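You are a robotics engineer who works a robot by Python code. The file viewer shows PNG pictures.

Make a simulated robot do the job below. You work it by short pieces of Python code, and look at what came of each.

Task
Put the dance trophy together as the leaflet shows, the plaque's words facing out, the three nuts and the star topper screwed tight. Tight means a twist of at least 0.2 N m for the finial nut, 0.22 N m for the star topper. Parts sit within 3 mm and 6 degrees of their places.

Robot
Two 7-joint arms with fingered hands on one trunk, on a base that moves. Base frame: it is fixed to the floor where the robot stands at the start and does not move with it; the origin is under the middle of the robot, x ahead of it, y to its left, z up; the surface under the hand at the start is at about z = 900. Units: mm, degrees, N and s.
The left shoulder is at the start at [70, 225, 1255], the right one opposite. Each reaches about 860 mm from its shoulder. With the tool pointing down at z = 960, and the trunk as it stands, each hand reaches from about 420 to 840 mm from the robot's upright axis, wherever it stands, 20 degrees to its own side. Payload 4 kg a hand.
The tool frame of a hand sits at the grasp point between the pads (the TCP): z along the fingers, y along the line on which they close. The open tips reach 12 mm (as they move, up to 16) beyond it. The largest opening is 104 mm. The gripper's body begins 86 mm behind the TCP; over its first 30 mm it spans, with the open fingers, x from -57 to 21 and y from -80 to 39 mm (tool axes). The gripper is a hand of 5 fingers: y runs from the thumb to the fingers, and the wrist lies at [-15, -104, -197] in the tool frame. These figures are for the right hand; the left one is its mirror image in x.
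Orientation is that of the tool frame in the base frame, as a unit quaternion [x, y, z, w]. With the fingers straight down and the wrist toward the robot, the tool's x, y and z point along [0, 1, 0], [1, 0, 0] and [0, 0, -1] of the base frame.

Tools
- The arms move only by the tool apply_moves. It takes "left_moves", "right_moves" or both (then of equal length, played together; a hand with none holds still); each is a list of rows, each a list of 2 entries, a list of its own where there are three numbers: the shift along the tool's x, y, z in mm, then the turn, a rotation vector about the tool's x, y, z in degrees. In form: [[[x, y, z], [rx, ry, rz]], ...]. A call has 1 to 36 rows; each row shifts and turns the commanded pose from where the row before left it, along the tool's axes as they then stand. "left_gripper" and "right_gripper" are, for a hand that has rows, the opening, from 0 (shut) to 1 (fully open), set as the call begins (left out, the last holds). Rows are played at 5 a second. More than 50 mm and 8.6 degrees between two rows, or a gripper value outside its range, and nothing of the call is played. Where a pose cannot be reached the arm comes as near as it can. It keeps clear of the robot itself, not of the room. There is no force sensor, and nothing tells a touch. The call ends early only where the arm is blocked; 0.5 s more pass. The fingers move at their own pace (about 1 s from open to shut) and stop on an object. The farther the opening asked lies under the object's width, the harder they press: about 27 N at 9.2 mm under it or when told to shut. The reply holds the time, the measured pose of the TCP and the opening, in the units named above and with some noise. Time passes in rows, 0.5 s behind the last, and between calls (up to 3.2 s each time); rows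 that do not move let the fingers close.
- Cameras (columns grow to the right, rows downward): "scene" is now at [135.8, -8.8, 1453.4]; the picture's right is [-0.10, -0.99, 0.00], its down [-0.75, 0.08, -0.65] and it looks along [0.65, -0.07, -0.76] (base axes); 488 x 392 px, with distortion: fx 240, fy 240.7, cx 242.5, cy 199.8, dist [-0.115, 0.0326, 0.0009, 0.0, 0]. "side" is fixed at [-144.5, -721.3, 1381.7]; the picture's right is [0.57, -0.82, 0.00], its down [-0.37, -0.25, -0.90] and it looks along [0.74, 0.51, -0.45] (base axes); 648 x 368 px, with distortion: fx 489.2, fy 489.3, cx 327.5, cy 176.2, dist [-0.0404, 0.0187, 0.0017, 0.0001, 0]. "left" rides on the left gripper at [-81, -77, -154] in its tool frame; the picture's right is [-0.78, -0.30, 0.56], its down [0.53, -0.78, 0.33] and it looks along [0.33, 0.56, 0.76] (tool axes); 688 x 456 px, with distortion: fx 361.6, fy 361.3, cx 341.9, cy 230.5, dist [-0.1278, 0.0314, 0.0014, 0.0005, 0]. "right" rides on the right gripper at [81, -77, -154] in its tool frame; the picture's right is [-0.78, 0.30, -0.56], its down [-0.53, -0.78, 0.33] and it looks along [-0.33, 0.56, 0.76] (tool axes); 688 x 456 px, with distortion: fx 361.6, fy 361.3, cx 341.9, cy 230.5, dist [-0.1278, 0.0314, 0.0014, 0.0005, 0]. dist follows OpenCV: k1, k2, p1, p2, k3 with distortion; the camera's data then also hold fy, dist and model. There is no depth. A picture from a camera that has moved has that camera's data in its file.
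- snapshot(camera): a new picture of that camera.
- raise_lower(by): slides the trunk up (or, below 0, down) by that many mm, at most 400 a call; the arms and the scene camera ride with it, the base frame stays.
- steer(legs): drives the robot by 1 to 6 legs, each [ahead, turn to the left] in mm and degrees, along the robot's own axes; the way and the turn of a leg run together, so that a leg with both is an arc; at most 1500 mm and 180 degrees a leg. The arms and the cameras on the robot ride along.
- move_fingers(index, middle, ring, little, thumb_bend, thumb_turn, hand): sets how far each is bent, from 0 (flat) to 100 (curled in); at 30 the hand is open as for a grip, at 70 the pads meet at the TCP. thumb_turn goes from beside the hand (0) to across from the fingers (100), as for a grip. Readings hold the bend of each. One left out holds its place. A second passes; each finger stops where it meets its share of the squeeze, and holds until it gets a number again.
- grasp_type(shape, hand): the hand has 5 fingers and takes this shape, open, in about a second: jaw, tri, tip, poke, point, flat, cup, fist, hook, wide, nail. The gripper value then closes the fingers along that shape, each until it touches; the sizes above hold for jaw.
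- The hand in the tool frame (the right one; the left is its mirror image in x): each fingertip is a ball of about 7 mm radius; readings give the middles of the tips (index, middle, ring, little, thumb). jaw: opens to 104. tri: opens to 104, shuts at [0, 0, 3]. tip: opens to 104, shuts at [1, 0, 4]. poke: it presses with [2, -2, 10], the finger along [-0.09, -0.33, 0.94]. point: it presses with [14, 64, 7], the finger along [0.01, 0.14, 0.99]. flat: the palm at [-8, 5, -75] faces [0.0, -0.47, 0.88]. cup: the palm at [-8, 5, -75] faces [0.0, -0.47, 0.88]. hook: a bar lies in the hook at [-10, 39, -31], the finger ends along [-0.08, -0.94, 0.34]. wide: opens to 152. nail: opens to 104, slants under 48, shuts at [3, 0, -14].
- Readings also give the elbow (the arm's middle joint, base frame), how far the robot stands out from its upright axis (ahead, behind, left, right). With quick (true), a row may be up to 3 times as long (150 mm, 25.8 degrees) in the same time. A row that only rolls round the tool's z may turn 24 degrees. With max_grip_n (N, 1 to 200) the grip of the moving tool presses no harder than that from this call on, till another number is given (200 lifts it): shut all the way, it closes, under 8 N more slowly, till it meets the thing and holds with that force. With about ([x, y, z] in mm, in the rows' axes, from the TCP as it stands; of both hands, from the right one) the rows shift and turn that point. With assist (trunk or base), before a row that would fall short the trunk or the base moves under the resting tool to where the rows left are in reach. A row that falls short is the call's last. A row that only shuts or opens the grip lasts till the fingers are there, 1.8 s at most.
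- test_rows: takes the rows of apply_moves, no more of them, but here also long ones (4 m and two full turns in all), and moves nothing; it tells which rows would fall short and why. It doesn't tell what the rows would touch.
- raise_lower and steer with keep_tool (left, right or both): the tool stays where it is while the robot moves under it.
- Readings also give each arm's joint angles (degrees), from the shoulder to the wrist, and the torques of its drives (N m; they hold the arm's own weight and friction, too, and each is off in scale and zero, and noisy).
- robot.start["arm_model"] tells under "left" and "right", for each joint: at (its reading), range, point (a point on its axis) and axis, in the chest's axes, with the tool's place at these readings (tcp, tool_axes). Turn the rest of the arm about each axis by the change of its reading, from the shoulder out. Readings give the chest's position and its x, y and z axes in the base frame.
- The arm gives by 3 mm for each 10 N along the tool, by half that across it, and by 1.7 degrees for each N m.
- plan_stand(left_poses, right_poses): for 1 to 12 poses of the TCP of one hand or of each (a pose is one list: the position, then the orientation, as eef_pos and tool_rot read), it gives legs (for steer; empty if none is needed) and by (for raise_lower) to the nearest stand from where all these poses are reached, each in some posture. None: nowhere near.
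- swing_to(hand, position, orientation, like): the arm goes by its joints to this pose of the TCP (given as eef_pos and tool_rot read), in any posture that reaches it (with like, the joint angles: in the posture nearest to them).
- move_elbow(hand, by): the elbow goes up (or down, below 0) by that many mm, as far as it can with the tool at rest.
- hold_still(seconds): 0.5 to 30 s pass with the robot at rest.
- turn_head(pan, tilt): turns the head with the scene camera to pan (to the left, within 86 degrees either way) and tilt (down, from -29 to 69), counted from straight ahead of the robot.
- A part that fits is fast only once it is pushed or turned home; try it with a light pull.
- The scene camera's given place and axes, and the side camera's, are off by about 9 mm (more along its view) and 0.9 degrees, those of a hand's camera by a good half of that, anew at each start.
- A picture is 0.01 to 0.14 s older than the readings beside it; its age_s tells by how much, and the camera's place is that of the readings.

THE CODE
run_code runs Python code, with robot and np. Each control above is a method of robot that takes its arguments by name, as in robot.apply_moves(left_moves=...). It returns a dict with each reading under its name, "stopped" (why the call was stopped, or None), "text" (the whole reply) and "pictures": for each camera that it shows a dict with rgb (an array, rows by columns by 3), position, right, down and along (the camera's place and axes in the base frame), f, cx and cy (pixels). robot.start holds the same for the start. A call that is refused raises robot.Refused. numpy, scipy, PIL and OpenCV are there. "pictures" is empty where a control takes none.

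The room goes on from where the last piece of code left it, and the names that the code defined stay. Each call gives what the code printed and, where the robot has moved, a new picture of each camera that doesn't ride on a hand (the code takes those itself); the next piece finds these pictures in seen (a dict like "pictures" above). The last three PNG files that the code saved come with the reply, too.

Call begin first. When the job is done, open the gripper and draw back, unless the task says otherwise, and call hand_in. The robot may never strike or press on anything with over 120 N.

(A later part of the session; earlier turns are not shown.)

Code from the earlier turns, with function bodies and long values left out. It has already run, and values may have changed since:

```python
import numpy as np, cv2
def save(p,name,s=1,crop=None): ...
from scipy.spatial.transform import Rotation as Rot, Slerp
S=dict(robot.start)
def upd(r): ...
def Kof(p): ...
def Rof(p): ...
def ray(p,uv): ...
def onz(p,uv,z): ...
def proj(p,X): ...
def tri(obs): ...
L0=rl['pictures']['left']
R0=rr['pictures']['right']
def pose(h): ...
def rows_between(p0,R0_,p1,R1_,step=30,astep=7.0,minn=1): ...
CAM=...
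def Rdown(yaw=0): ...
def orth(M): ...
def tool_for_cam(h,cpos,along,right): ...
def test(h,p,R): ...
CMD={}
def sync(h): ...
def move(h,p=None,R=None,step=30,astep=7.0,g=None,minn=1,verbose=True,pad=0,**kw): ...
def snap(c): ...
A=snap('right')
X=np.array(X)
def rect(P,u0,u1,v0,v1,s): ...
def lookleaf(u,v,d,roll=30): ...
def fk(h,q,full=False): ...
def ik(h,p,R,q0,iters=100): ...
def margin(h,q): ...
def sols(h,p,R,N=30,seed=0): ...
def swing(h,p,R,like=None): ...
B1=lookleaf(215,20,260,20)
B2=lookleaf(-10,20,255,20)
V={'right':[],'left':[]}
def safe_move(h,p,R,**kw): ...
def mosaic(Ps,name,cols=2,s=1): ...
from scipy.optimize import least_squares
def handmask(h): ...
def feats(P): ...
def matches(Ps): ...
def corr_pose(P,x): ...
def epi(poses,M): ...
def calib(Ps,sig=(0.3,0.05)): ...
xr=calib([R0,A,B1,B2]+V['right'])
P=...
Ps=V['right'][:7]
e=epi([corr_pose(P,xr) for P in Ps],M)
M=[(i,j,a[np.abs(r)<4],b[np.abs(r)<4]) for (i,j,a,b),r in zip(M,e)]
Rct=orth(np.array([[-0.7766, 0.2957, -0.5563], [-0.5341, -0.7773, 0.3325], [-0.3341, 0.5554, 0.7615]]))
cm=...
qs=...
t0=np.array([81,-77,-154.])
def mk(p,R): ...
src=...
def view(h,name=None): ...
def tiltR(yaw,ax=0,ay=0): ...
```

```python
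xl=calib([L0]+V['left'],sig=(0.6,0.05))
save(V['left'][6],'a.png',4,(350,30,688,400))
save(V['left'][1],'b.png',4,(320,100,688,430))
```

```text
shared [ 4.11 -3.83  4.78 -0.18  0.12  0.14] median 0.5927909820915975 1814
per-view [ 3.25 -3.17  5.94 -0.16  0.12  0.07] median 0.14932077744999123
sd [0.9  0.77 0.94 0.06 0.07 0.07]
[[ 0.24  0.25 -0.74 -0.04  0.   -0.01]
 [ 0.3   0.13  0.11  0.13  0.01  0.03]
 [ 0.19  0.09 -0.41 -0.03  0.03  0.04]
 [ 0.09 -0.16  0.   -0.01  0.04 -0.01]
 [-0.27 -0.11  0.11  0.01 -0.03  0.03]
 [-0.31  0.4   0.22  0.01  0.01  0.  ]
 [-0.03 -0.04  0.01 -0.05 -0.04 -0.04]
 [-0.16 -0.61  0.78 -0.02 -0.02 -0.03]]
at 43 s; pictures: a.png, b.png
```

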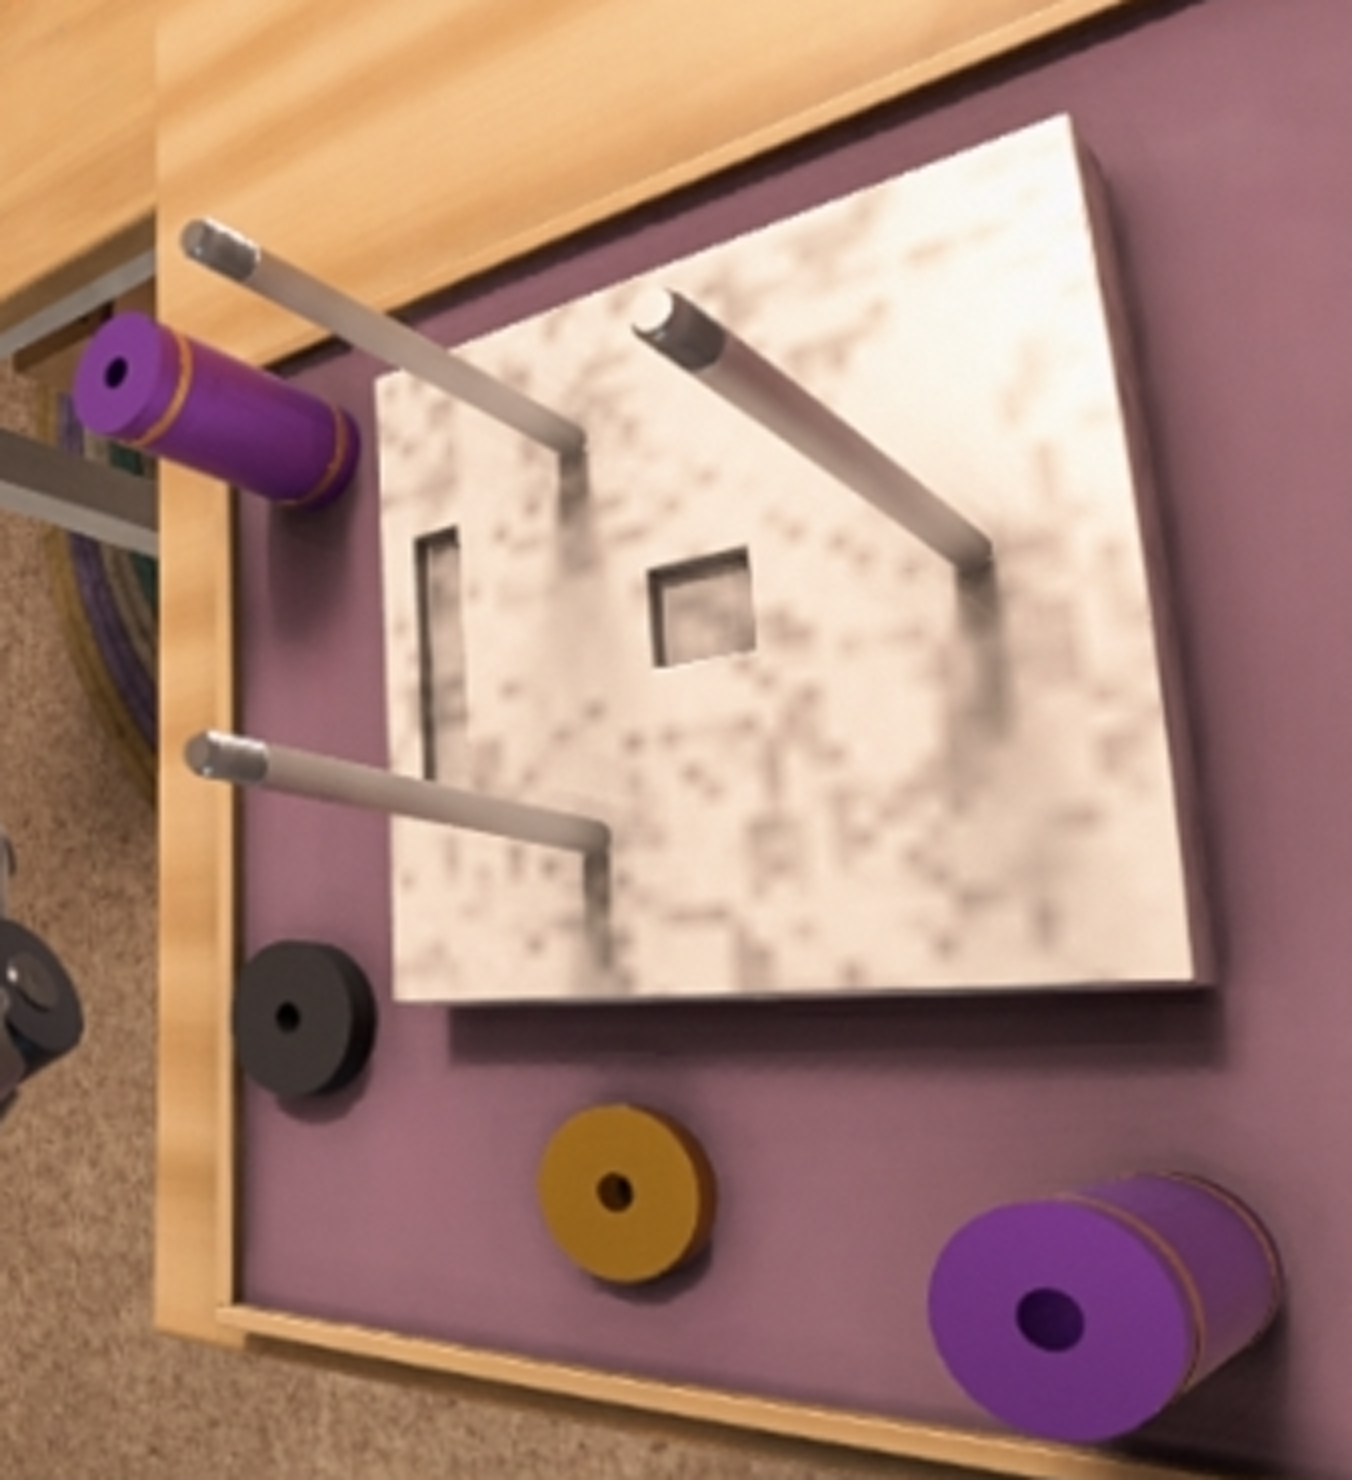

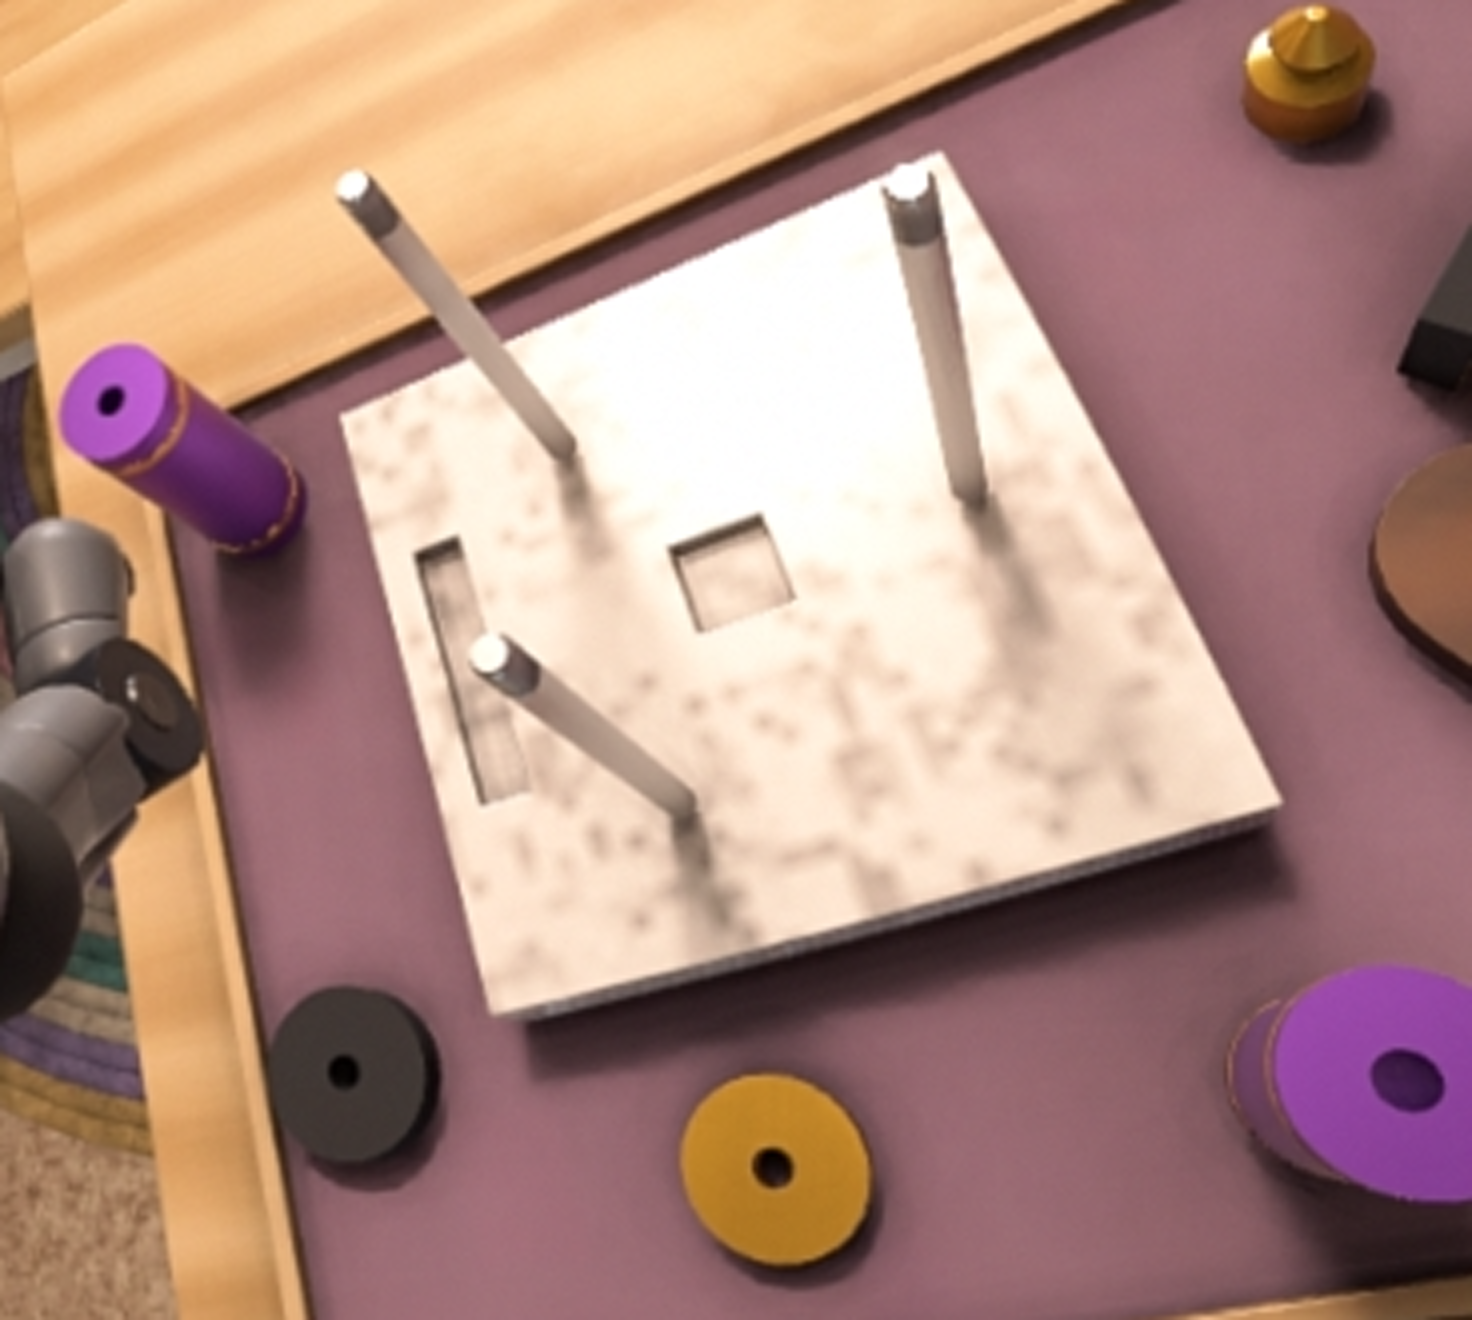

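```python
XC={'left':xl.copy(),'right':xr.copy()}
def cc(P,x=None):
    x=XC[P['hand']]+P.get('dx',0) if x is None else x
    t,R=corr_pose(P,x); Q=dict(P); Q['position']=t; Q['right'],Q['down'],Q['along']=R.T; return Q
VL=V['left'];VR=V['right']
obs={'gL':[(0,365,367),(1,513,392),(2,546,302),(3,425,299),(4,421,395),(6,503,328)],
'kL':[(1,406,368),(2,448,364),(3,383,397),(4,338,406),(6,422,284)],
'p1':[(0,435,345),(1,671,370),(2,621,161),(3,403,170),(4,509,369),(6,612,360)],
'p2':[(1,348,200),(3,214,376),(6,379,123)],
'rA':[(0,269,175),(1,408.5,147),(2,328,152),(6,399,90)],
'rB':[(0,343,177),(1,547,146),(2,425,80),(4,359,253),(6,513,108)],
'rC':[(1,443,264),(2,415,191),(4,321,371),(6,400,218)],
'd1':[(0,508,243),(2,561,109),(4,510,230),(5,371,362)],
'd2':[(0,614,211),(4,595,169),(5,455,321)],
'd3':[(0,590,316),(2,677,94),(4,611,272),(5,455,421)],
'rD':[(0,560,198),(3,333,57),(4,606,212),(5,415,334)],
'nL':[(0,484,131),(1,649,104),(2,471,63),(4,443,129)]}
O={}
for k,o in obs.items():
    O[k],e=tri([(cc(VL[i]),(u,v)) for i,u,v in o]);print(k,O[k],e)
obsr={'g1':[(0,104,153),(2,119,27),(3,217,189),(4,305,290),(5,303,270),(6,169,227)],
'pk':[(0,196,160),(1,12,152),(2,203,42),(3,279,237),(4,345,364),(6,252,188)],
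'cup':[(0,59,338),(2,25,145),(3,70,298),(4,133,339),(5,258,442),(6,271,381)],
'g2':[(0,162,383),(1,117,410),(2,118,233),(3,112,402),(6,330,360)],
'k1':[(0,259,315),(1,185,287),(2,237,203),(3,240,406),(5,390,445)],
'k2':[(0,365,393),(1,332,309),(2,337,318)],
'g3':[(1,284,404),(2,237,355)],
'k3':[(2,136,452),(6,429,430)],
'p3':[(3,95,151),(4,223,221),(5,242,322),(6,174,348)],
'n1':[(0,170,101),(3,291,185),(6,188,146)],
'n2':[(2,52,323),(6,371,427)]}
for k,o in obsr.items():
    O[k],e=tri([(cc(VR[i]),(u,v)) for i,u,v in o]);print(k,O[k],e)
```

```text
gL [578.7  357.82 917.65] [1.3, 0.7, 0.8, 0.7, 0.8, 0.5]
kL [638.88 443.54 917.74] [0.6, 0.9, 0.3, 1.2, 0.4]
p1 [550.01 253.71 990.86] [0.4, 1.0, 1.2, 1.2, 0.5, 0.8]
p2 [806.98 406.23 988.6 ] [0.9, 0.6, 0.7]
rA [ 751.64  315.41 1063.82] [1.2, 1.1, 0.5, 0.5]
rB [ 686.91  243.27 1064.65] [0.7, 0.9, 0.3, 0.4, 0.4]
rC [ 656.2   334.11 1064.91] [1.0, 0.7, 1.8, 0.6]
d1 [620.71 163.07 918.44] [0.8, 0.7, 0.2, 0.7]
d2 [594.14  69.94 918.24] [0.8, 0.3, 1.0]
d3 [526.43 138.86 919.3 ] [0.8, 0.6, 0.4, 0.7]
rD [ 580.25  123.61 1045.18] [1.1, 1.5, 0.7, 1.0]
nL [733.16 119.74 939.53] [1.5, 3.3, 3.4, 1.2]
g1 [ 617.27 -185.79  917.02] [1.7, 0.4, 1.0, 1.2, 0.3, 0.8]
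pk [ 655.71 -252.18  952.41] [1.3, 1.2, 0.1, 1.9, 1.7, 0.8]
cup [ 481.42 -276.62  941.59] [1.4, 0.4, 0.2, 1.6, 0.8, 1.3]
g2 [ 498.06 -355.7   913.21] [1.1, 0.6, 1.1, 0.6, 1.8]
k1 [ 594.58 -390.57  915.12] [0.6, 0.3, 0.9, 0.4, 1.4]
k2 [ 594.76 -532.98  919.63] [1.4, 1.1, 0.4]
g3 [ 504.29 -487.83  916.63] [0.1, 0.1]
k3 [ 410.06 -483.    918.72] [0.8, 0.8]
p3 [ 505.72 -187.06  992.96] [0.4, 0.6, 0.5, 1.0]
n1 [ 692.29 -190.61  939.21] [2.8, 2.9, 0.1]
n2 [ 427.76 -385.62  934.26] [0.6, 0.6]
at 43 s; pictures: none, as the robot has not moved
```

```python
from scipy.ndimage import map_coordinates, gaussian_filter
def fimg(P):
    if 'fi' not in P: P['fi']=gaussian_filter(P['rgb'].astype(np.float32),(0.5,0.5,0))
    return P['fi']
def edge_search(P,q,nrm,w=3.0,thr=4):
    im=fimg(P);ts=np.arange(-w-1,w+1.01,0.25)
    xy=q[:,None,:]+ts[None,:,None]*nrm[:,None,:]
    v=np.stack([map_coordinates(im[:,:,k],[xy[:,:,1],xy[:,:,0]],order=1,mode='nearest') for k in range(3)],2)
    g=np.linalg.norm(v[:,4:]-v[:,:-4],axis=2);tt=ts[2:-2]
    gw=g*np.exp(-0.5*(tt/(w*1.2))**2)
    i=np.argmax(gw[:,2:-2],1)+2;ar=np.arange(len(q))
    ww=np.stack([g[ar,i+d] for d in (-2,-1,0,1,2)],1);wz=np.maximum(ww-0.6*ww.max(1,keepdims=True),0)+1e-9
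    t=tt[i]+0.25*(wz@np.array([-2,-1,0,1,2.]))/wz.sum(1)
    ok=(g[ar,i]>thr)&(np.abs(t)<w-0.3)&(q[:,0]>3)&(q[:,0]<im.shape[1]-4)&(q[:,1]>3)&(q[:,1]<im.shape[0]-4)
    return q+t[:,None]*nrm,ok,g[ar,i]
def circ(cen,r,ang,axis=None):
    if axis is None: e1,e2=np.array([1.,0,0]),np.array([0,1.,0])
    else:
        axis=axis/np.linalg.norm(axis);e1=np.cross([0,1.,0],axis);e1/=np.linalg.norm(e1);e2=np.cross(axis,e1)
    return np.array(cen)+r*(np.cos(ang)[:,None]*e1+np.sin(ang)[:,None]*e2)
def circ_px(P,cen,r,ang,axis=None):
    q=proj(P,circ(cen,r,ang,axis));t=proj(P,circ(cen,r,ang+1e-3,axis))-q;t/=np.linalg.norm(t,axis=1,keepdims=True)
    return q,np.stack([t[:,1],-t[:,0]],1)
def fit_circle(P,cen,r,ws=(4,2.5,1.5),fixr=False,N=72,ang=None,axis=None,mask=None):
    cen=np.array(cen,float);ang=np.linspace(0,2*np.pi,N,endpoint=False) if ang is None else ang
    fimg(P)
    for w in ws:
        q,nr=circ_px(P,cen,r,ang,axis);e,ok,g=edge_search(P,q,nr,w)
        if mask is not None: ok&=mask[np.clip(q[:,1].astype(int),0,455),np.clip(q[:,0].astype(int),0,687)]>0
        if ok.sum()<8: return None
        def f(x):
            q2,n2=circ_px(P,cen+[x[0],x[1],0],r+(0 if fixr else x[2]),ang[ok],axis);return np.r_[np.sum((q2-e[ok])*n2,1),x[2]*1e-3]
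        s=least_squares(f,np.zeros(3),loss='cauchy',f_scale=0.3)
        cen=cen+[s.x[0],s.x[1],0]; r=r+(0 if fixr else s.x[2])
    return dict(c=cen,r=r,uv=proj(P,cen)[0],res=float(np.median(np.abs(s.fun))),n=int(ok.sum()),inl=int((np.abs(s.fun)<0.5).sum()))
RAD={'gL':20,'kL':21,'p1':17,'p2':17,'g1':20,'g2':20,'g3':20,'k1':21,'k2':21,'k3':21,'p3':17,'pk':16}
PO=[]
for h,ob,VV in (('left',obs,VL),('right',obsr,VR)):
    for k,o in ob.items():
        if k[0] in 'rn': continue
        out=[]
        for i,u,v in o:
            Q=cc(VV[i]);c0=onz(Q,(u,v),O[k][2])
            f=fit_circle(Q,c0,4,ws=(2.5,2,1.5),N=36)
            F=fit_circle(Q,f['c'],RAD[k],ws=(5,3,1.5)) if k in RAD and f else None
            if f:
                out.append('%d: r%.2f'%(i,f['r'])+(' R%.2f d%.2f i%d'%(F['r'],np.linalg.norm(F['c']-f['c']),F['inl']) if F else ''))
                uv=f['uv'] if (F is None or F['inl']<50) else (F['uv']+f['uv'])/2
                if f['inl']>24: PO.append((k,h,i,uv))
        print(k,' | '.join(out))
```

```text
gL 0: r4.34 R20.02 d0.17 i73 | 1: r4.28 R19.96 d0.07 i73 | 2: r4.23 R20.03 d0.05 i73 | 3: r4.22 R20.12 d0.11 i73 | 4: r4.22 R19.85 d0.28 i73 | 6: r4.36 R19.87 d0.31 i72
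kL 1: r4.23 R21.96 d0.19 i52 | 2: r4.26 R22.03 d0.23 i62 | 3: r4.21 R21.99 d0.13 i69 | 4: r4.12 R22.08 d0.28 i54 | 6: r4.11 R22.00 d0.15 i54
p1 0: r4.36 R17.07 d0.09 i71 | 1: r4.51 R17.04 d0.07 i43 | 2: r4.39 R16.98 d0.11 i72 | 3: r4.27 R17.06 d0.06 i72 | 4: r4.45 R17.22 d0.50 i60 | 6: r4.50 R17.04 d0.10 i66
p2 1: r4.15 R17.11 d0.06 i70 | 3: r4.10 R17.63 d0.46 i55 | 6: r4.10 R17.29 d0.33 i66
d1 0: r4.64 | 2: r4.64 | 4: r4.57 | 5: r4.61
d2 0: r4.73 | 4: r4.67 | 5: r4.60
d3 0: r4.74 | 2: r4.56 | 4: r4.78 | 5: r4.61
g1 0: r4.25 R20.27 d0.14 i73 | 2: r4.30 R20.14 d0.19 i73 | 3: r4.24 R20.20 d0.05 i73 | 4: r4.16 R20.21 d0.12 i65 | 5: r4.25 R20.23 d0.08 i59 | 6: r4.41 R20.07 d0.06 i73
pk 0: r4.16 R17.24 d0.07 i71 | 1: r4.41 R17.17 d0.03 i41 | 2: r4.26 R17.19 d0.13 i73 | 3: r4.10 R17.26 d0.12 i72 | 4: r4.21 R17.30 d0.23 i70 | 6: r4.23 R16.99 d0.10 i73
cup 0: r4.47 | 2: r4.47 | 3: r4.48 | 4: r4.45 | 5: r4.42 | 6: r4.51
g2 0: r4.48 R20.23 d0.07 i73 | 1: r4.50 R20.32 d0.06 i73 | 2: r4.50 R20.44 d0.06 i73 | 3: r4.39 R20.27 d0.02 i73 | 6: r4.43 R20.24 d0.18 i73
k1 0: r4.40 R22.23 d0.14 i67 | 1: r4.49 R22.35 d0.13 i65 | 2: r4.39 R22.36 d0.16 i70 | 3: r4.46 R22.29 d0.19 i66 | 5: r4.21 R22.26 d0.39 i41
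k2 0: r4.25 R21.94 d0.18 i67 | 1: r3.75 R22.91 d1.73 i39 | 2: r3.13 R24.49 d4.24 i26
g3 1: r4.44 R20.06 d0.23 i73 | 2: r4.39 R20.16 d0.10 i73
k3 2: r4.36 R22.17 d0.96 i29 | 6: r4.25 R22.12 d0.06 i67
p3 3: r4.44 R16.89 d0.05 i73 | 4: r4.42 R16.98 d0.04 i72 | 5: r4.40 R16.92 d0.07 i70 | 6: r4.54 R16.97 d0.09 i70
at 43 s; pictures: none, as the robot has not moved
```

```python
def nrm_of(P,uv):
    return cv2.undistortPointsIter(np.array([[uv]],float),Kof(P),np.array(P['dist'],float),None,None,(3,50,1e-9))[0,0]
def joint(ALL,PO_,x0=None):
    # ALL: list of views ; PO_: (name, viewindex, uv)
    M=matches(ALL)
    e=epi([corr_pose(P,XC[P['hand']]) for P in ALL],M)
    M=[(i,j,a[np.abs(r)<4][:120],b[np.abs(r)<4][:120]) for (i,j,a,b),r in zip(M,e) if (np.abs(r)<4).sum()>=8]
    cnt={}
    for k,i,uv in PO_: cnt[k]=cnt.get(k,0)+1
    names=[k for k in cnt if cnt[k]>=2];po=[(names.index(k),i,nrm_of(ALL[i],uv)) for k,i,uv in PO_ if k in names]
    N=len(ALL);w=np.tile([1/0.6]*3+[1/0.05]*3,N)
    pi=np.array([a for a,b,c_ in po]);vi=np.array([b for a,b,c_ in po]);nn=np.array([c_ for a,b,c_ in po])
    groups=[['gL','g1','g2','g3'],['kL','k1','k2','k3'],['p1','p2','p3'],['d1','d2','d3']]
    def f(x):
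        ps=[corr_pose(P,(x[:6] if P['hand']=='left' else x[6:12])+x[12+6*k:18+6*k]) for k,P in enumerate(ALL)]
        X=x[12+6*N:].reshape(-1,3)
        r=np.concatenate(epi(ps,M))/0.35;r=np.sign(r)*np.sqrt(np.log1p(r*r))
        T=np.array([p[0] for p in ps]);RR=np.array([p[1] for p in ps])
        cx=np.einsum('nij,ni->nj',RR[vi],X[pi]-T[vi]);r2=((cx[:,:2]/cx[:,2:]-nn)*361).ravel()/0.15;r2=np.sign(r2)*np.sqrt(4*np.log1p(r2*r2/4))
        g=[]
        for G in groups:
            z=np.array([X[names.index(k),2] for k in G if k in names]);g+=list((z-z.mean())/0.1)
        return np.r_[r,r2,x[12:12+6*N]*w,x[:3]/5,x[3:6]/0.6,x[6:9]/5,x[9:12]/0.6,g]
    x=np.r_[XC['left'],XC['right'],np.zeros(6*N),np.array([O[k] for k in names]).ravel()]
    s=least_squares(f,x,max_nfev=40)
    sd=np.sqrt(np.diag(np.linalg.inv(s.jac.T@s.jac)))
    print('L',s.x[:6],sd[:6]);print('R',s.x[6:12],sd[6:12]);D=s.x[12:12+6*N].reshape(-1,6);print(D.std(0))
    return s.x[:6],s.x[6:12],D,dict(zip(names,s.x[12+6*N:].reshape(-1,3)))
ALL=VL+VR+[R0,A,B1,B2,L0]
PO_=[(k,(i if h=='left' else len(VL)+i),uv) for k,h,i,uv in PO if not(k=='k2' and i>0)]
for k,u,v in (('pk',593,99),('g1',584,163)):
    Q=cc(VL[5]);f=fit_circle(Q,onz(Q,(u,v),O[k][2]),RAD[k]);print(f);PO_.append((k,5,f['uv']))
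for k,u,v in (('d1',366,80),('d2',332,103),('d3',299,50)):
    pass
for k,u,v in (('d2',162,69),('d3',67,19)):
    Q=cc(VR[5]);f=fit_circle(Q,onz(Q,(u,v),O[k][2]),4.6,ws=(2.5,2,1.5),N=36);print(k,O[k],f);PO_.append((k,len(VL)+5,f['uv']))
import time;t=time.time()
a,b,D,X=joint(ALL,PO_);print(time.time()-t)
for k in X: print(k,X[k])
for P,d in zip(ALL,D):
    if 'tp' in P:
        Rt=Rof(P).T@orth(CAM[P['hand']][1]);print(Rof(P).T@d[:3], P['tp']-(P['position']-Rt@CAM[P['hand']][0]))
```

```text
{'c': array([ 655.61, -252.48,  952.41]), 'r': np.float64(16.938755427678565), 'uv': array([594.11,  99.06]), 'res': 0.1309176547576452, 'n': 68, 'inl': 67}
{'c': array([ 617.61, -186.21,  917.02]), 'r': np.float64(19.95836119105819), 'uv': array([583.8 , 163.29]), 'res': 0.07924003509336155, 'n': 70, 'inl': 71}
d2 [594.14  69.94 918.24] {'c': array([595.44,  70.52, 918.24]), 'r': np.float64(4.631449907840274), 'uv': array([161.11,  68.5 ]), 'res': 0.10503757154122625, 'n': 36, 'inl': 37}
d3 [526.43 138.86 919.3 ] None
Traceback (most recent call last):
  File "code19", line 37, in <module>
    Q=cc(VR[5]);f=fit_circle(Q,onz(Q,(u,v),O[k][2]),4.6,ws=(2.5,2,1.5),N=36);print(k,O[k],f);PO_.append((k,len(VL)+5,f['uv']))
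                                                                                                                     ~^^^^^^
TypeError: 'NoneType' object is not subscriptable
at 43 s; pictures: none, as the robot has not moved
```

```python
import time;t=time.time()
a,b,D,X=joint(ALL,PO_);print(time.time()-t)
for k in X: print(k,X[k])
for P,d in zip(ALL,D):
    if 'tp' in P:
        Rt=Rof(P).T@orth(CAM[P['hand']][1]);tc=P['position']-Rt@CAM[P['hand']][0]
        print(Rof(P).T@d[:3], P['tp']-tc, P['fk'][0]-tc if 'fk' in P else '', P['cmd'][0]-tc if 'fk' in P else '')
```

```text
L [ 2.17 -3.02  5.3  -0.1   0.22  0.1 ] [0.53 0.42 0.57 0.03 0.03 0.04]
R [-1.14 -2.01  6.85 -0.45  0.06  0.18] [0.42 0.41 0.58 0.03 0.03 0.03]
[0.49 0.6  0.58 0.04 0.04 0.04]
38.98558759689331
gL [579.17 357.77 918.48]
kL [639.19 443.29 920.35]
p1 [550.41 253.53 993.48]
p2 [803.89 403.8  993.52]
d1 [620.25 162.99 920.47]
d2 [594.36  69.76 920.47]
d3 [526.43 138.82 920.47]
g1 [ 617.64 -185.74  918.48]
pk [ 655.62 -252.3   953.41]
cup [ 481.32 -276.61  942.57]
g2 [ 497.94 -356.09  918.49]
k1 [ 592.65 -389.74  920.35]
g3 [ 504.59 -486.64  918.49]
p3 [ 505.95 -187.02  993.49]
[-0.07 -0.2  -0.58] [ 0.34 -0.28 -1.37] [-0.09 -0.43 -2.62] [ 0.74 -1.58  0.03]
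[-0.04 -0.19 -0.05] [ 0.32  0.09 -0.48] [-0.41  0.34 -2.39] [ 0.12 -1.31 -0.58]
[-0.46  0.16  0.15] [-0.82 -1.45 -1.12] [-0.47  1.09 -0.77] [-0.62 -0.15 -0.02]
[ 1.02 -0.34  0.32] [ 2.06  0.64 -0.26] [ 1.34  1.   -1.92] [ 1.56 -1.56  0.04]
[-0.22  0.56  0.36] [-0.    0.16  1.1 ] [ 0.24 -0.53  0.28] [ 2.   -1.94 -0.4 ]
[ 0.01 -0.53 -0.31] [ 0.16 -0.79 -1.45] [-0.42 -2.29 -1.66] [ 1.16 -2.29 -0.55]
[ 1.01  0.54 -0.24] [ 0.64  0.23 -0.59] [ 1.51 -0.29 -0.99] [ 2.84 -0.37 -0.39]
[-0.89 -0.42  0.28] [-0.85 -1.43 -0.41]  
[-0.65 -0.1  -0.53] [ 0.17  0.02 -0.32]  
[ 0.08  1.07 -0.27] [-1.44  0.7   0.41]  
[ 0.13 -0.2   0.12] [ 0.49 -0.39 -0.37]  
[0.29 0.94 0.38] [ 0.3  -0.58 -0.57]  
[-1.05  0.16  0.96] [-0.7  -0.07  1.32]  
[ 1.12 -0.12  0.06] [ 2.48 -0.34 -0.77]
at 43 s; pictures: none, as the robot has not moved
```

```python
XC['left'],XC['right']=a,b
for P,d in zip(ALL,D): P['dx']=d
O.update(X)
def up_(x0,y0,s,p): return (x0+(p[0]+0.5)/s-0.5,y0+(p[1]+0.5)/s-0.5)
pa=[(376,378),(1067,112),(1193,980),(394,1000),(646,571),(747,545),(756,649),(654,668),(414,538),(457,525),(200,241),(651,310),(200,753)]
pb=[(340,414),(940,151),(1281,803),(493,1016),(668,549),(762,513),(794,599),(700,632),(415,552),(459,537),(353,188),(908,186),(491,654)]
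Bp=[]
for u,v in zip(pa,pb):
    x,e=tri([(cc(VL[6]),up_(350,30,4,u)),(cc(VL[1]),up_(320,100,4,v))]);Bp.append(x);print(x,e)
Bp=np.array(Bp)
for k in ('rA','rB','rC','rD'):
    O[k],e=tri([(cc(VL[i]),(u,v)) for i,u,v in obs[k]]);print(k,O[k],e)
def topview(P,x0,x1,y0,y1,z,s):
    # picture: up = +x, left = +y
    yy,xx=np.meshgrid(np.arange(y1,y0,-1/s),np.arange(x1,x0,-1/s))
    q=proj(P,np.c_[xx.ravel(),yy.ravel(),np.full(xx.size,z)]).astype(np.float32)
    return cv2.remap(P['rgb'],q[:,0].reshape(xx.shape),q[:,1].reshape(xx.shape),cv2.INTER_CUBIC)
zb=Bp[:10,2].mean();print(zb)
mosaic([topview(cc(VL[i]),600,800,200,400,zb,3.5) for i in (1,2,6,4)],'a.png')
```

```text
[798.95 362.72 934.02] [0.2, 0.2]
[764.12 197.54 933.75] [0.1, 0.1]
[598.31 232.12 933.88] [0.1, 0.1]
[632.84 396.92 935.09] [0.3, 0.3]
[711.85 306.67 934.54] [0.0, 0.0]
[707.37 283.57 934.45] [0.1, 0.1]
[684.95 288.63 933.83] [0.2, 0.2]
[689.09 310.75 935.49] [0.1, 0.1]
[747.62 362.16 935.76] [0.1, 0.1]
[745.62 350.19 934.08] [0.2, 0.2]
[ 752.12  315.47 1064.89] [0.6, 0.6]
[ 686.79  243.23 1066.88] [0.2, 0.2]
[ 656.7   334.91 1066.58] [0.1, 0.1]
rA [ 751.95  315.29 1064.3 ] [1.3, 0.6, 0.4, 0.8]
rB [ 686.83  243.32 1065.6 ] [0.7, 0.6, 0.5, 0.9, 0.3]
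rC [ 656.22  334.37 1065.86] [0.6, 0.4, 1.5, 0.7]
rD [ 580.24  123.95 1046.74] [0.7, 0.8, 1.0, 1.0]
934.4893042420683
at 43 s; pictures: a.png
```

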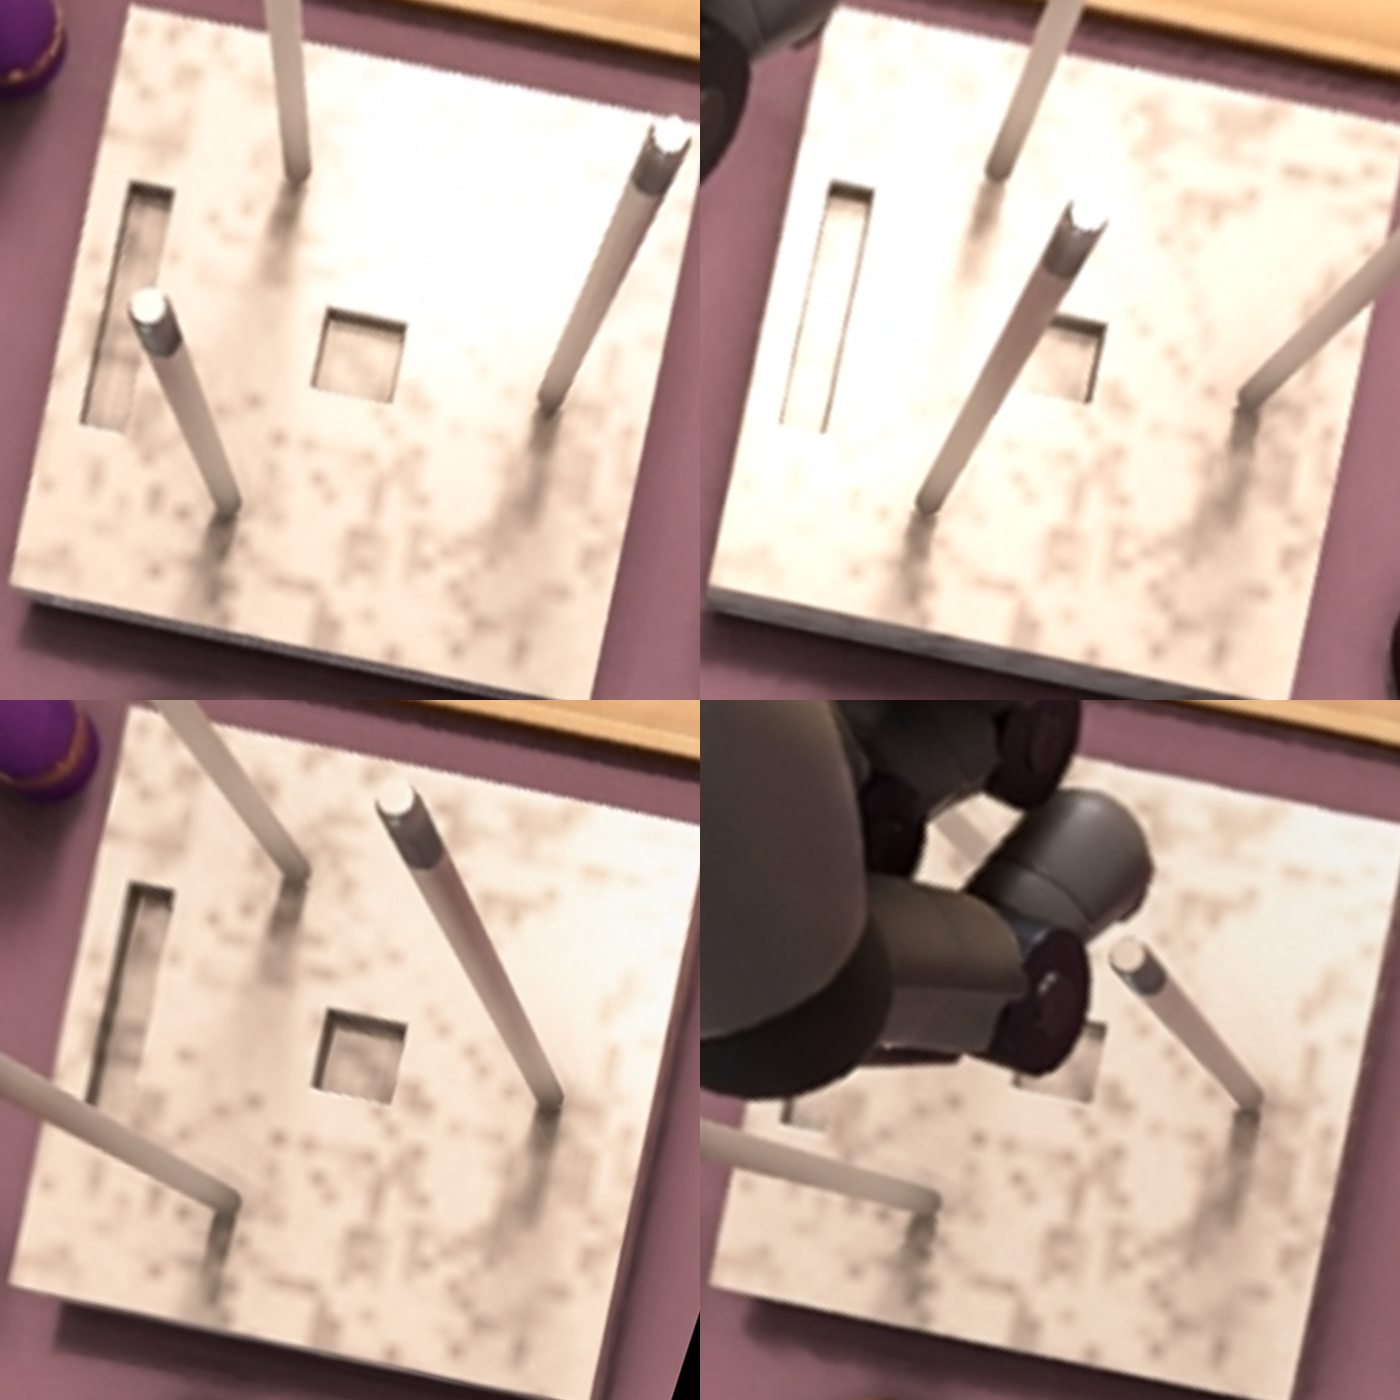

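```python
def crops(items,name,half=50,s=5,cols=3):
    ims=[]
    for P,X in items:
        Q=cc(P) if 'hand' in P else P
        u,v=np.round(proj(Q,X)[0]).astype(int)
        pad=np.pad(P['rgb'],((200,200),(200,200),(0,0)))
        im=cv2.resize(pad[v-half+200:v+half+200,u-half+200:u+half+200],None,fx=s,fy=s,interpolation=cv2.INTER_CUBIC)
        ims.append(im);print('crop',len(ims)-1,'origin',u-half,v-half)
    mosaic(ims,name,cols)
    return
crops([(VL[0],[680,100,925]),(VL[4],[680,100,925]),(VL[2],[680,100,925]),(VR[5],[680,100,925]),(VR[4],[680,100,925]),(L0,[680,100,925])],'a.png',45,5)
crops([(VR[i],[545,-265,935]) for i in (0,2,3,4,5,6)],'b.png',45,5)
crops([(VL[0],[735,50,940]),(VL[4],[735,50,940]),(VL[5],[735,50,940]),(VR[5],[735,50,940]),(VR[4],[735,50,940]),(VL[1],O['nL'])],'c.png',45,5)
```

```text
crop 0 origin 485 117
crop 1 origin 455 99
crop 2 origin 475 12
crop 3 origin 174 -10
crop 4 origin 339 75
crop 5 origin 426 119
crop 0 origin 68 218
crop 1 origin 55 59
crop 2 origin 112 227
crop 3 origin 173 302
crop 4 origin 257 334
crop 5 origin 211 263
crop 0 origin 494 48
crop 1 origin 438 25
crop 2 origin 332 174
crop 3 origin 235 10
crop 4 origin 372 113
crop 5 origin 606 61
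at 43 s; pictures: a.png, b.png, c.png
```

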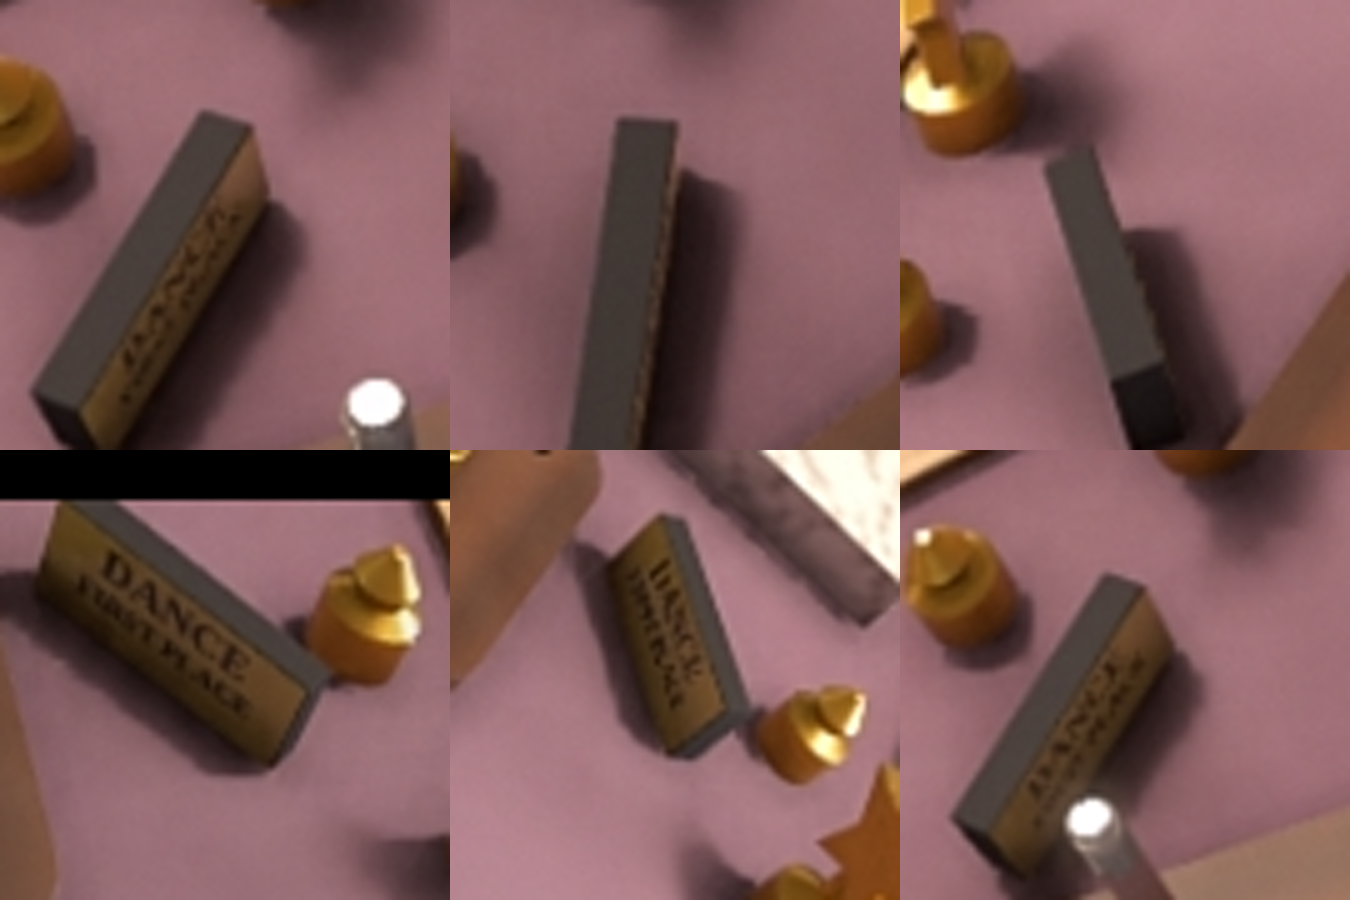

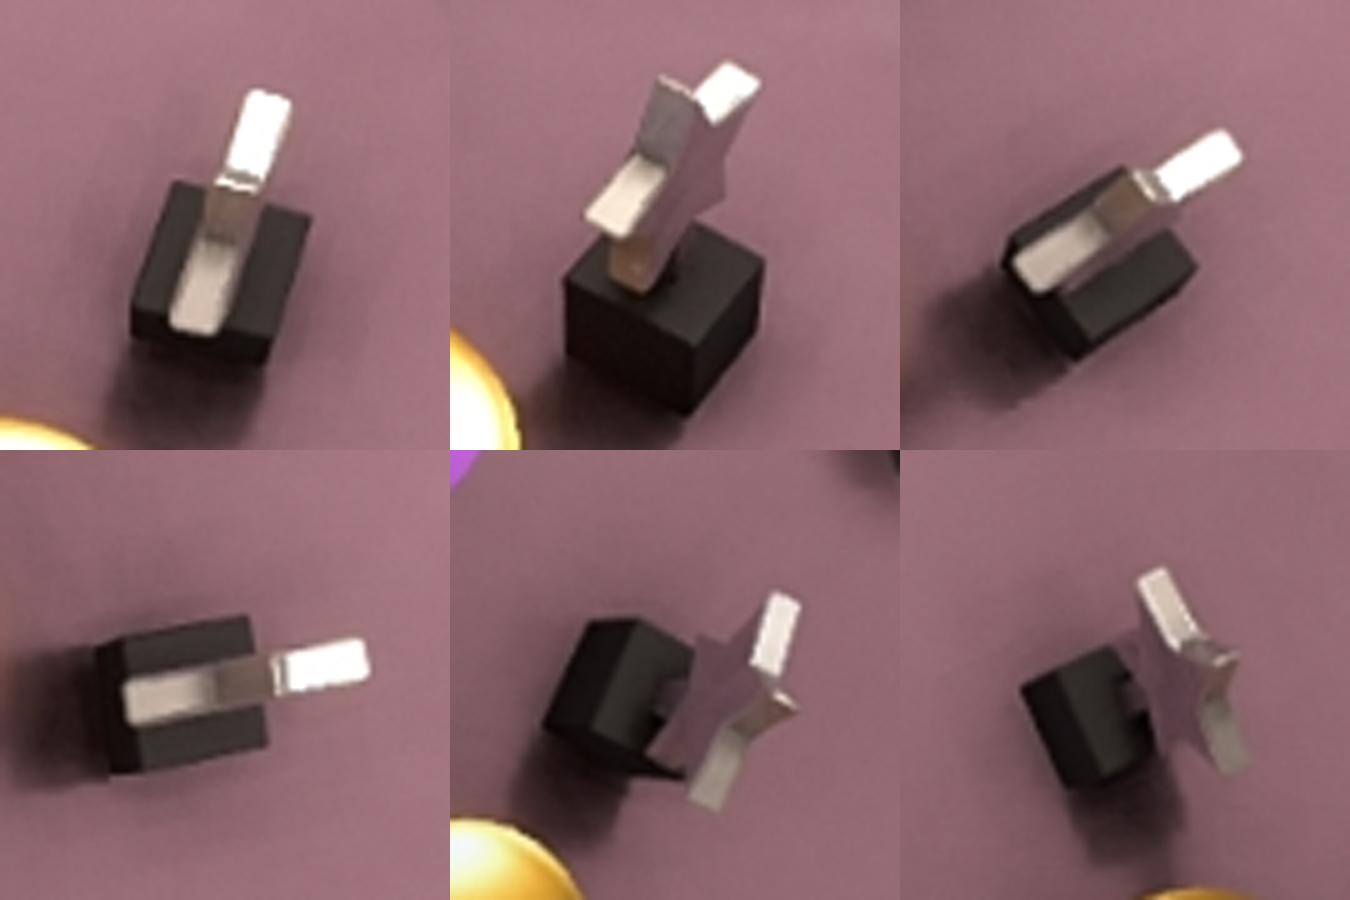

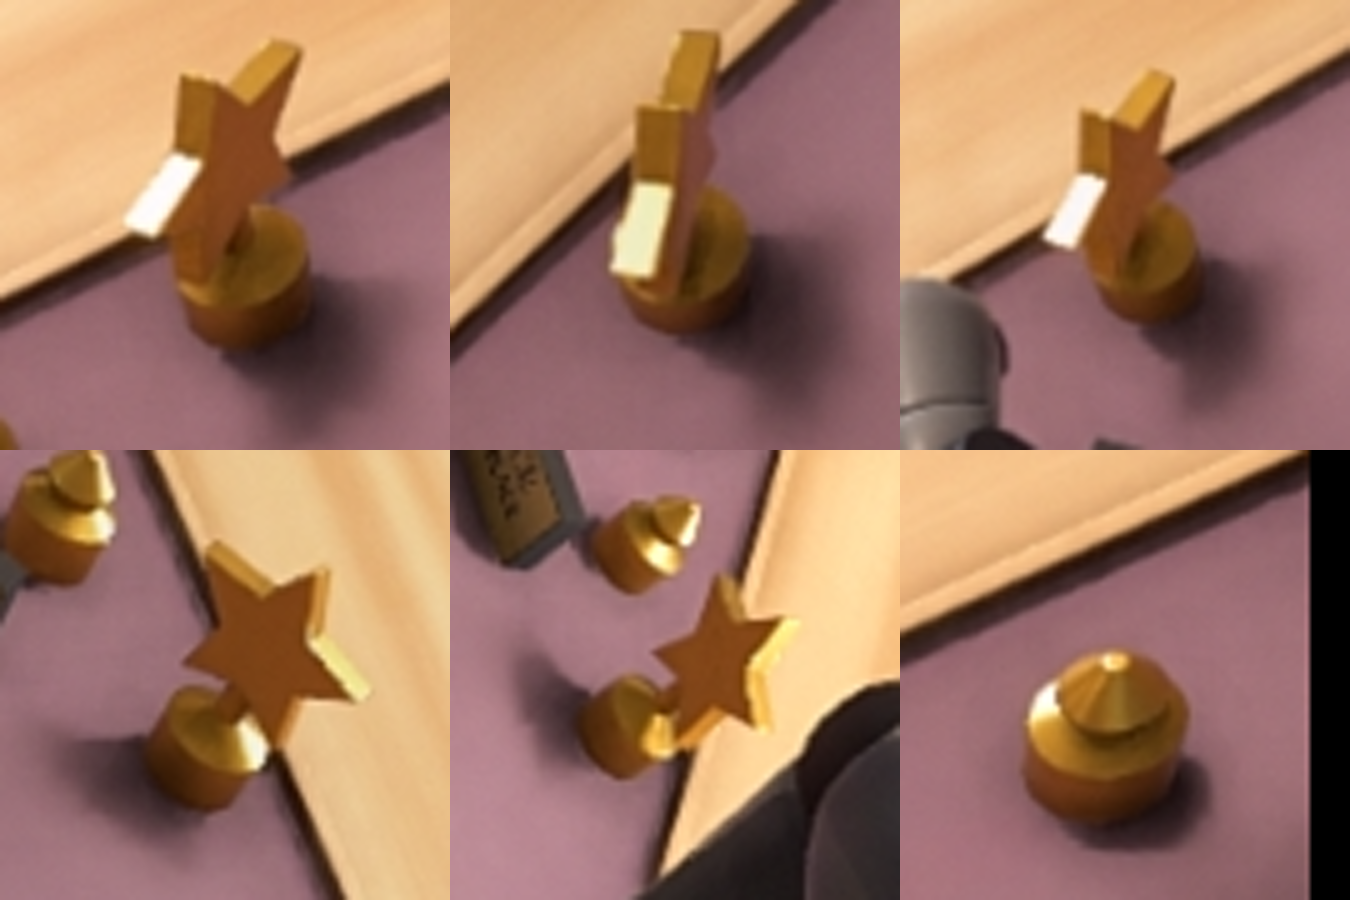

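```python
def T(name,*items):
    x,e=tri([(cc(P),up_(o[0],o[1],5,p)) for P,o,p in items]);print(name,x,e);return x
o0,o4,o2,o5=(485,117),(455,99),(475,12),(174,-10)
pfb=T('far back',(VL[0],o0,(205,110)),(VL[4],o4,(167,118)),(VL[2],o2,(145,165)),(VR[5],o5,(333,221)))
pff=T('far front',(VL[0],o0,(252,124)),(VL[4],o4,(228,121)),(VL[2],o2,(191,141)),(VR[5],o5,(308,237)))
pnb=T('near back',(VL[0],o0,(32,391)),(VL[2],o2,(212,381)))
pnf=T('near front',(VL[0],o0,(78,409)),(VL[2],o2,(263,362)))
T('bottom',(VL[0],o0,(270,197)),(VR[5],o5,(270,318)))
s0,s2,s4=(68,218),(55,59),(173,302)
sb=[T('blk',(VR[0],s0,p),(VR[2],s2,q),(VR[4],s4,r_)) for p,q,r_ in [((174,181),(243,220),(248,165)),((312,216),(316,262),(269,294)),((274,347),(246,347),(140,322)),((132,308),(113,278),(122,188)),((270,93),(294,70),(366,207)),((238,181),(227,85),(278,224)),((194,333),(156,226),(126,254))]]
T('blk bottom',(VR[0],s0,(265,365)),(VR[2],s2,(240,415)),(VR[4],s4,(112,322)))
t0_,t4,t5=(494,48),(438,25),(235,10)
st=[T('topper',(VL[0],t0_,p),(VL[4],t4,q),(VR[5],t5,r_)) for p,q,r_ in [((287,42),(250,32),(366,245)),((198,78),(212,107),(323,118)),((141,229),(183,273),(213,94))]]
T('nut tip',(VL[1],(606,61),(216,210)),(VR[5],o5,(402,99)),(VR[4],(339,75),(410,243)))
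```

```text
far back [699.97  90.28 935.94] [0.4, 0.5, 0.5, 0.6]
far front [689.83  85.35 937.43] [0.2, 0.2, 0.2, 0.2]
near back [666.94 150.79 935.68] [0.0, 0.0]
near front [657.67 145.67 936.01] [0.2, 0.2]
bottom [689.97  85.73 908.94] [0.7, 0.7]
blk [ 551.71 -252.4   917.37] [2.5, 4.7, 2.2]
blk [ 556.37 -272.62  928.89] [0.1, 0.0, 0.1]
blk [ 536.54 -282.67  931.48] [0.6, 0.4, 0.5]
blk [ 527.67 -263.09  930.42] [0.2, 0.1, 0.2]
blk [ 558.64 -259.61  960.39] [0.2, 0.1, 0.1]
blk [ 542.3  -267.61  973.63] [0.2, 0.2, 0.0]
blk [ 525.51 -276.25  961.28] [0.3, 0.5, 0.4]
blk bottom [ 537.05 -281.87  909.64] [0.2, 0.2, 0.3]
topper [746.76  23.75 963.65] [0.2, 0.3, 0.3]
topper [737.64  47.14 981.06] [0.3, 0.3, 0.3]
topper [728.81  69.96 964.3 ] [0.4, 0.2, 0.4]
nut tip [735.73 119.93 942.9 ] [0.1, 0.5, 0.5]
at 43 s; pictures: none, as the robot has not moved
```

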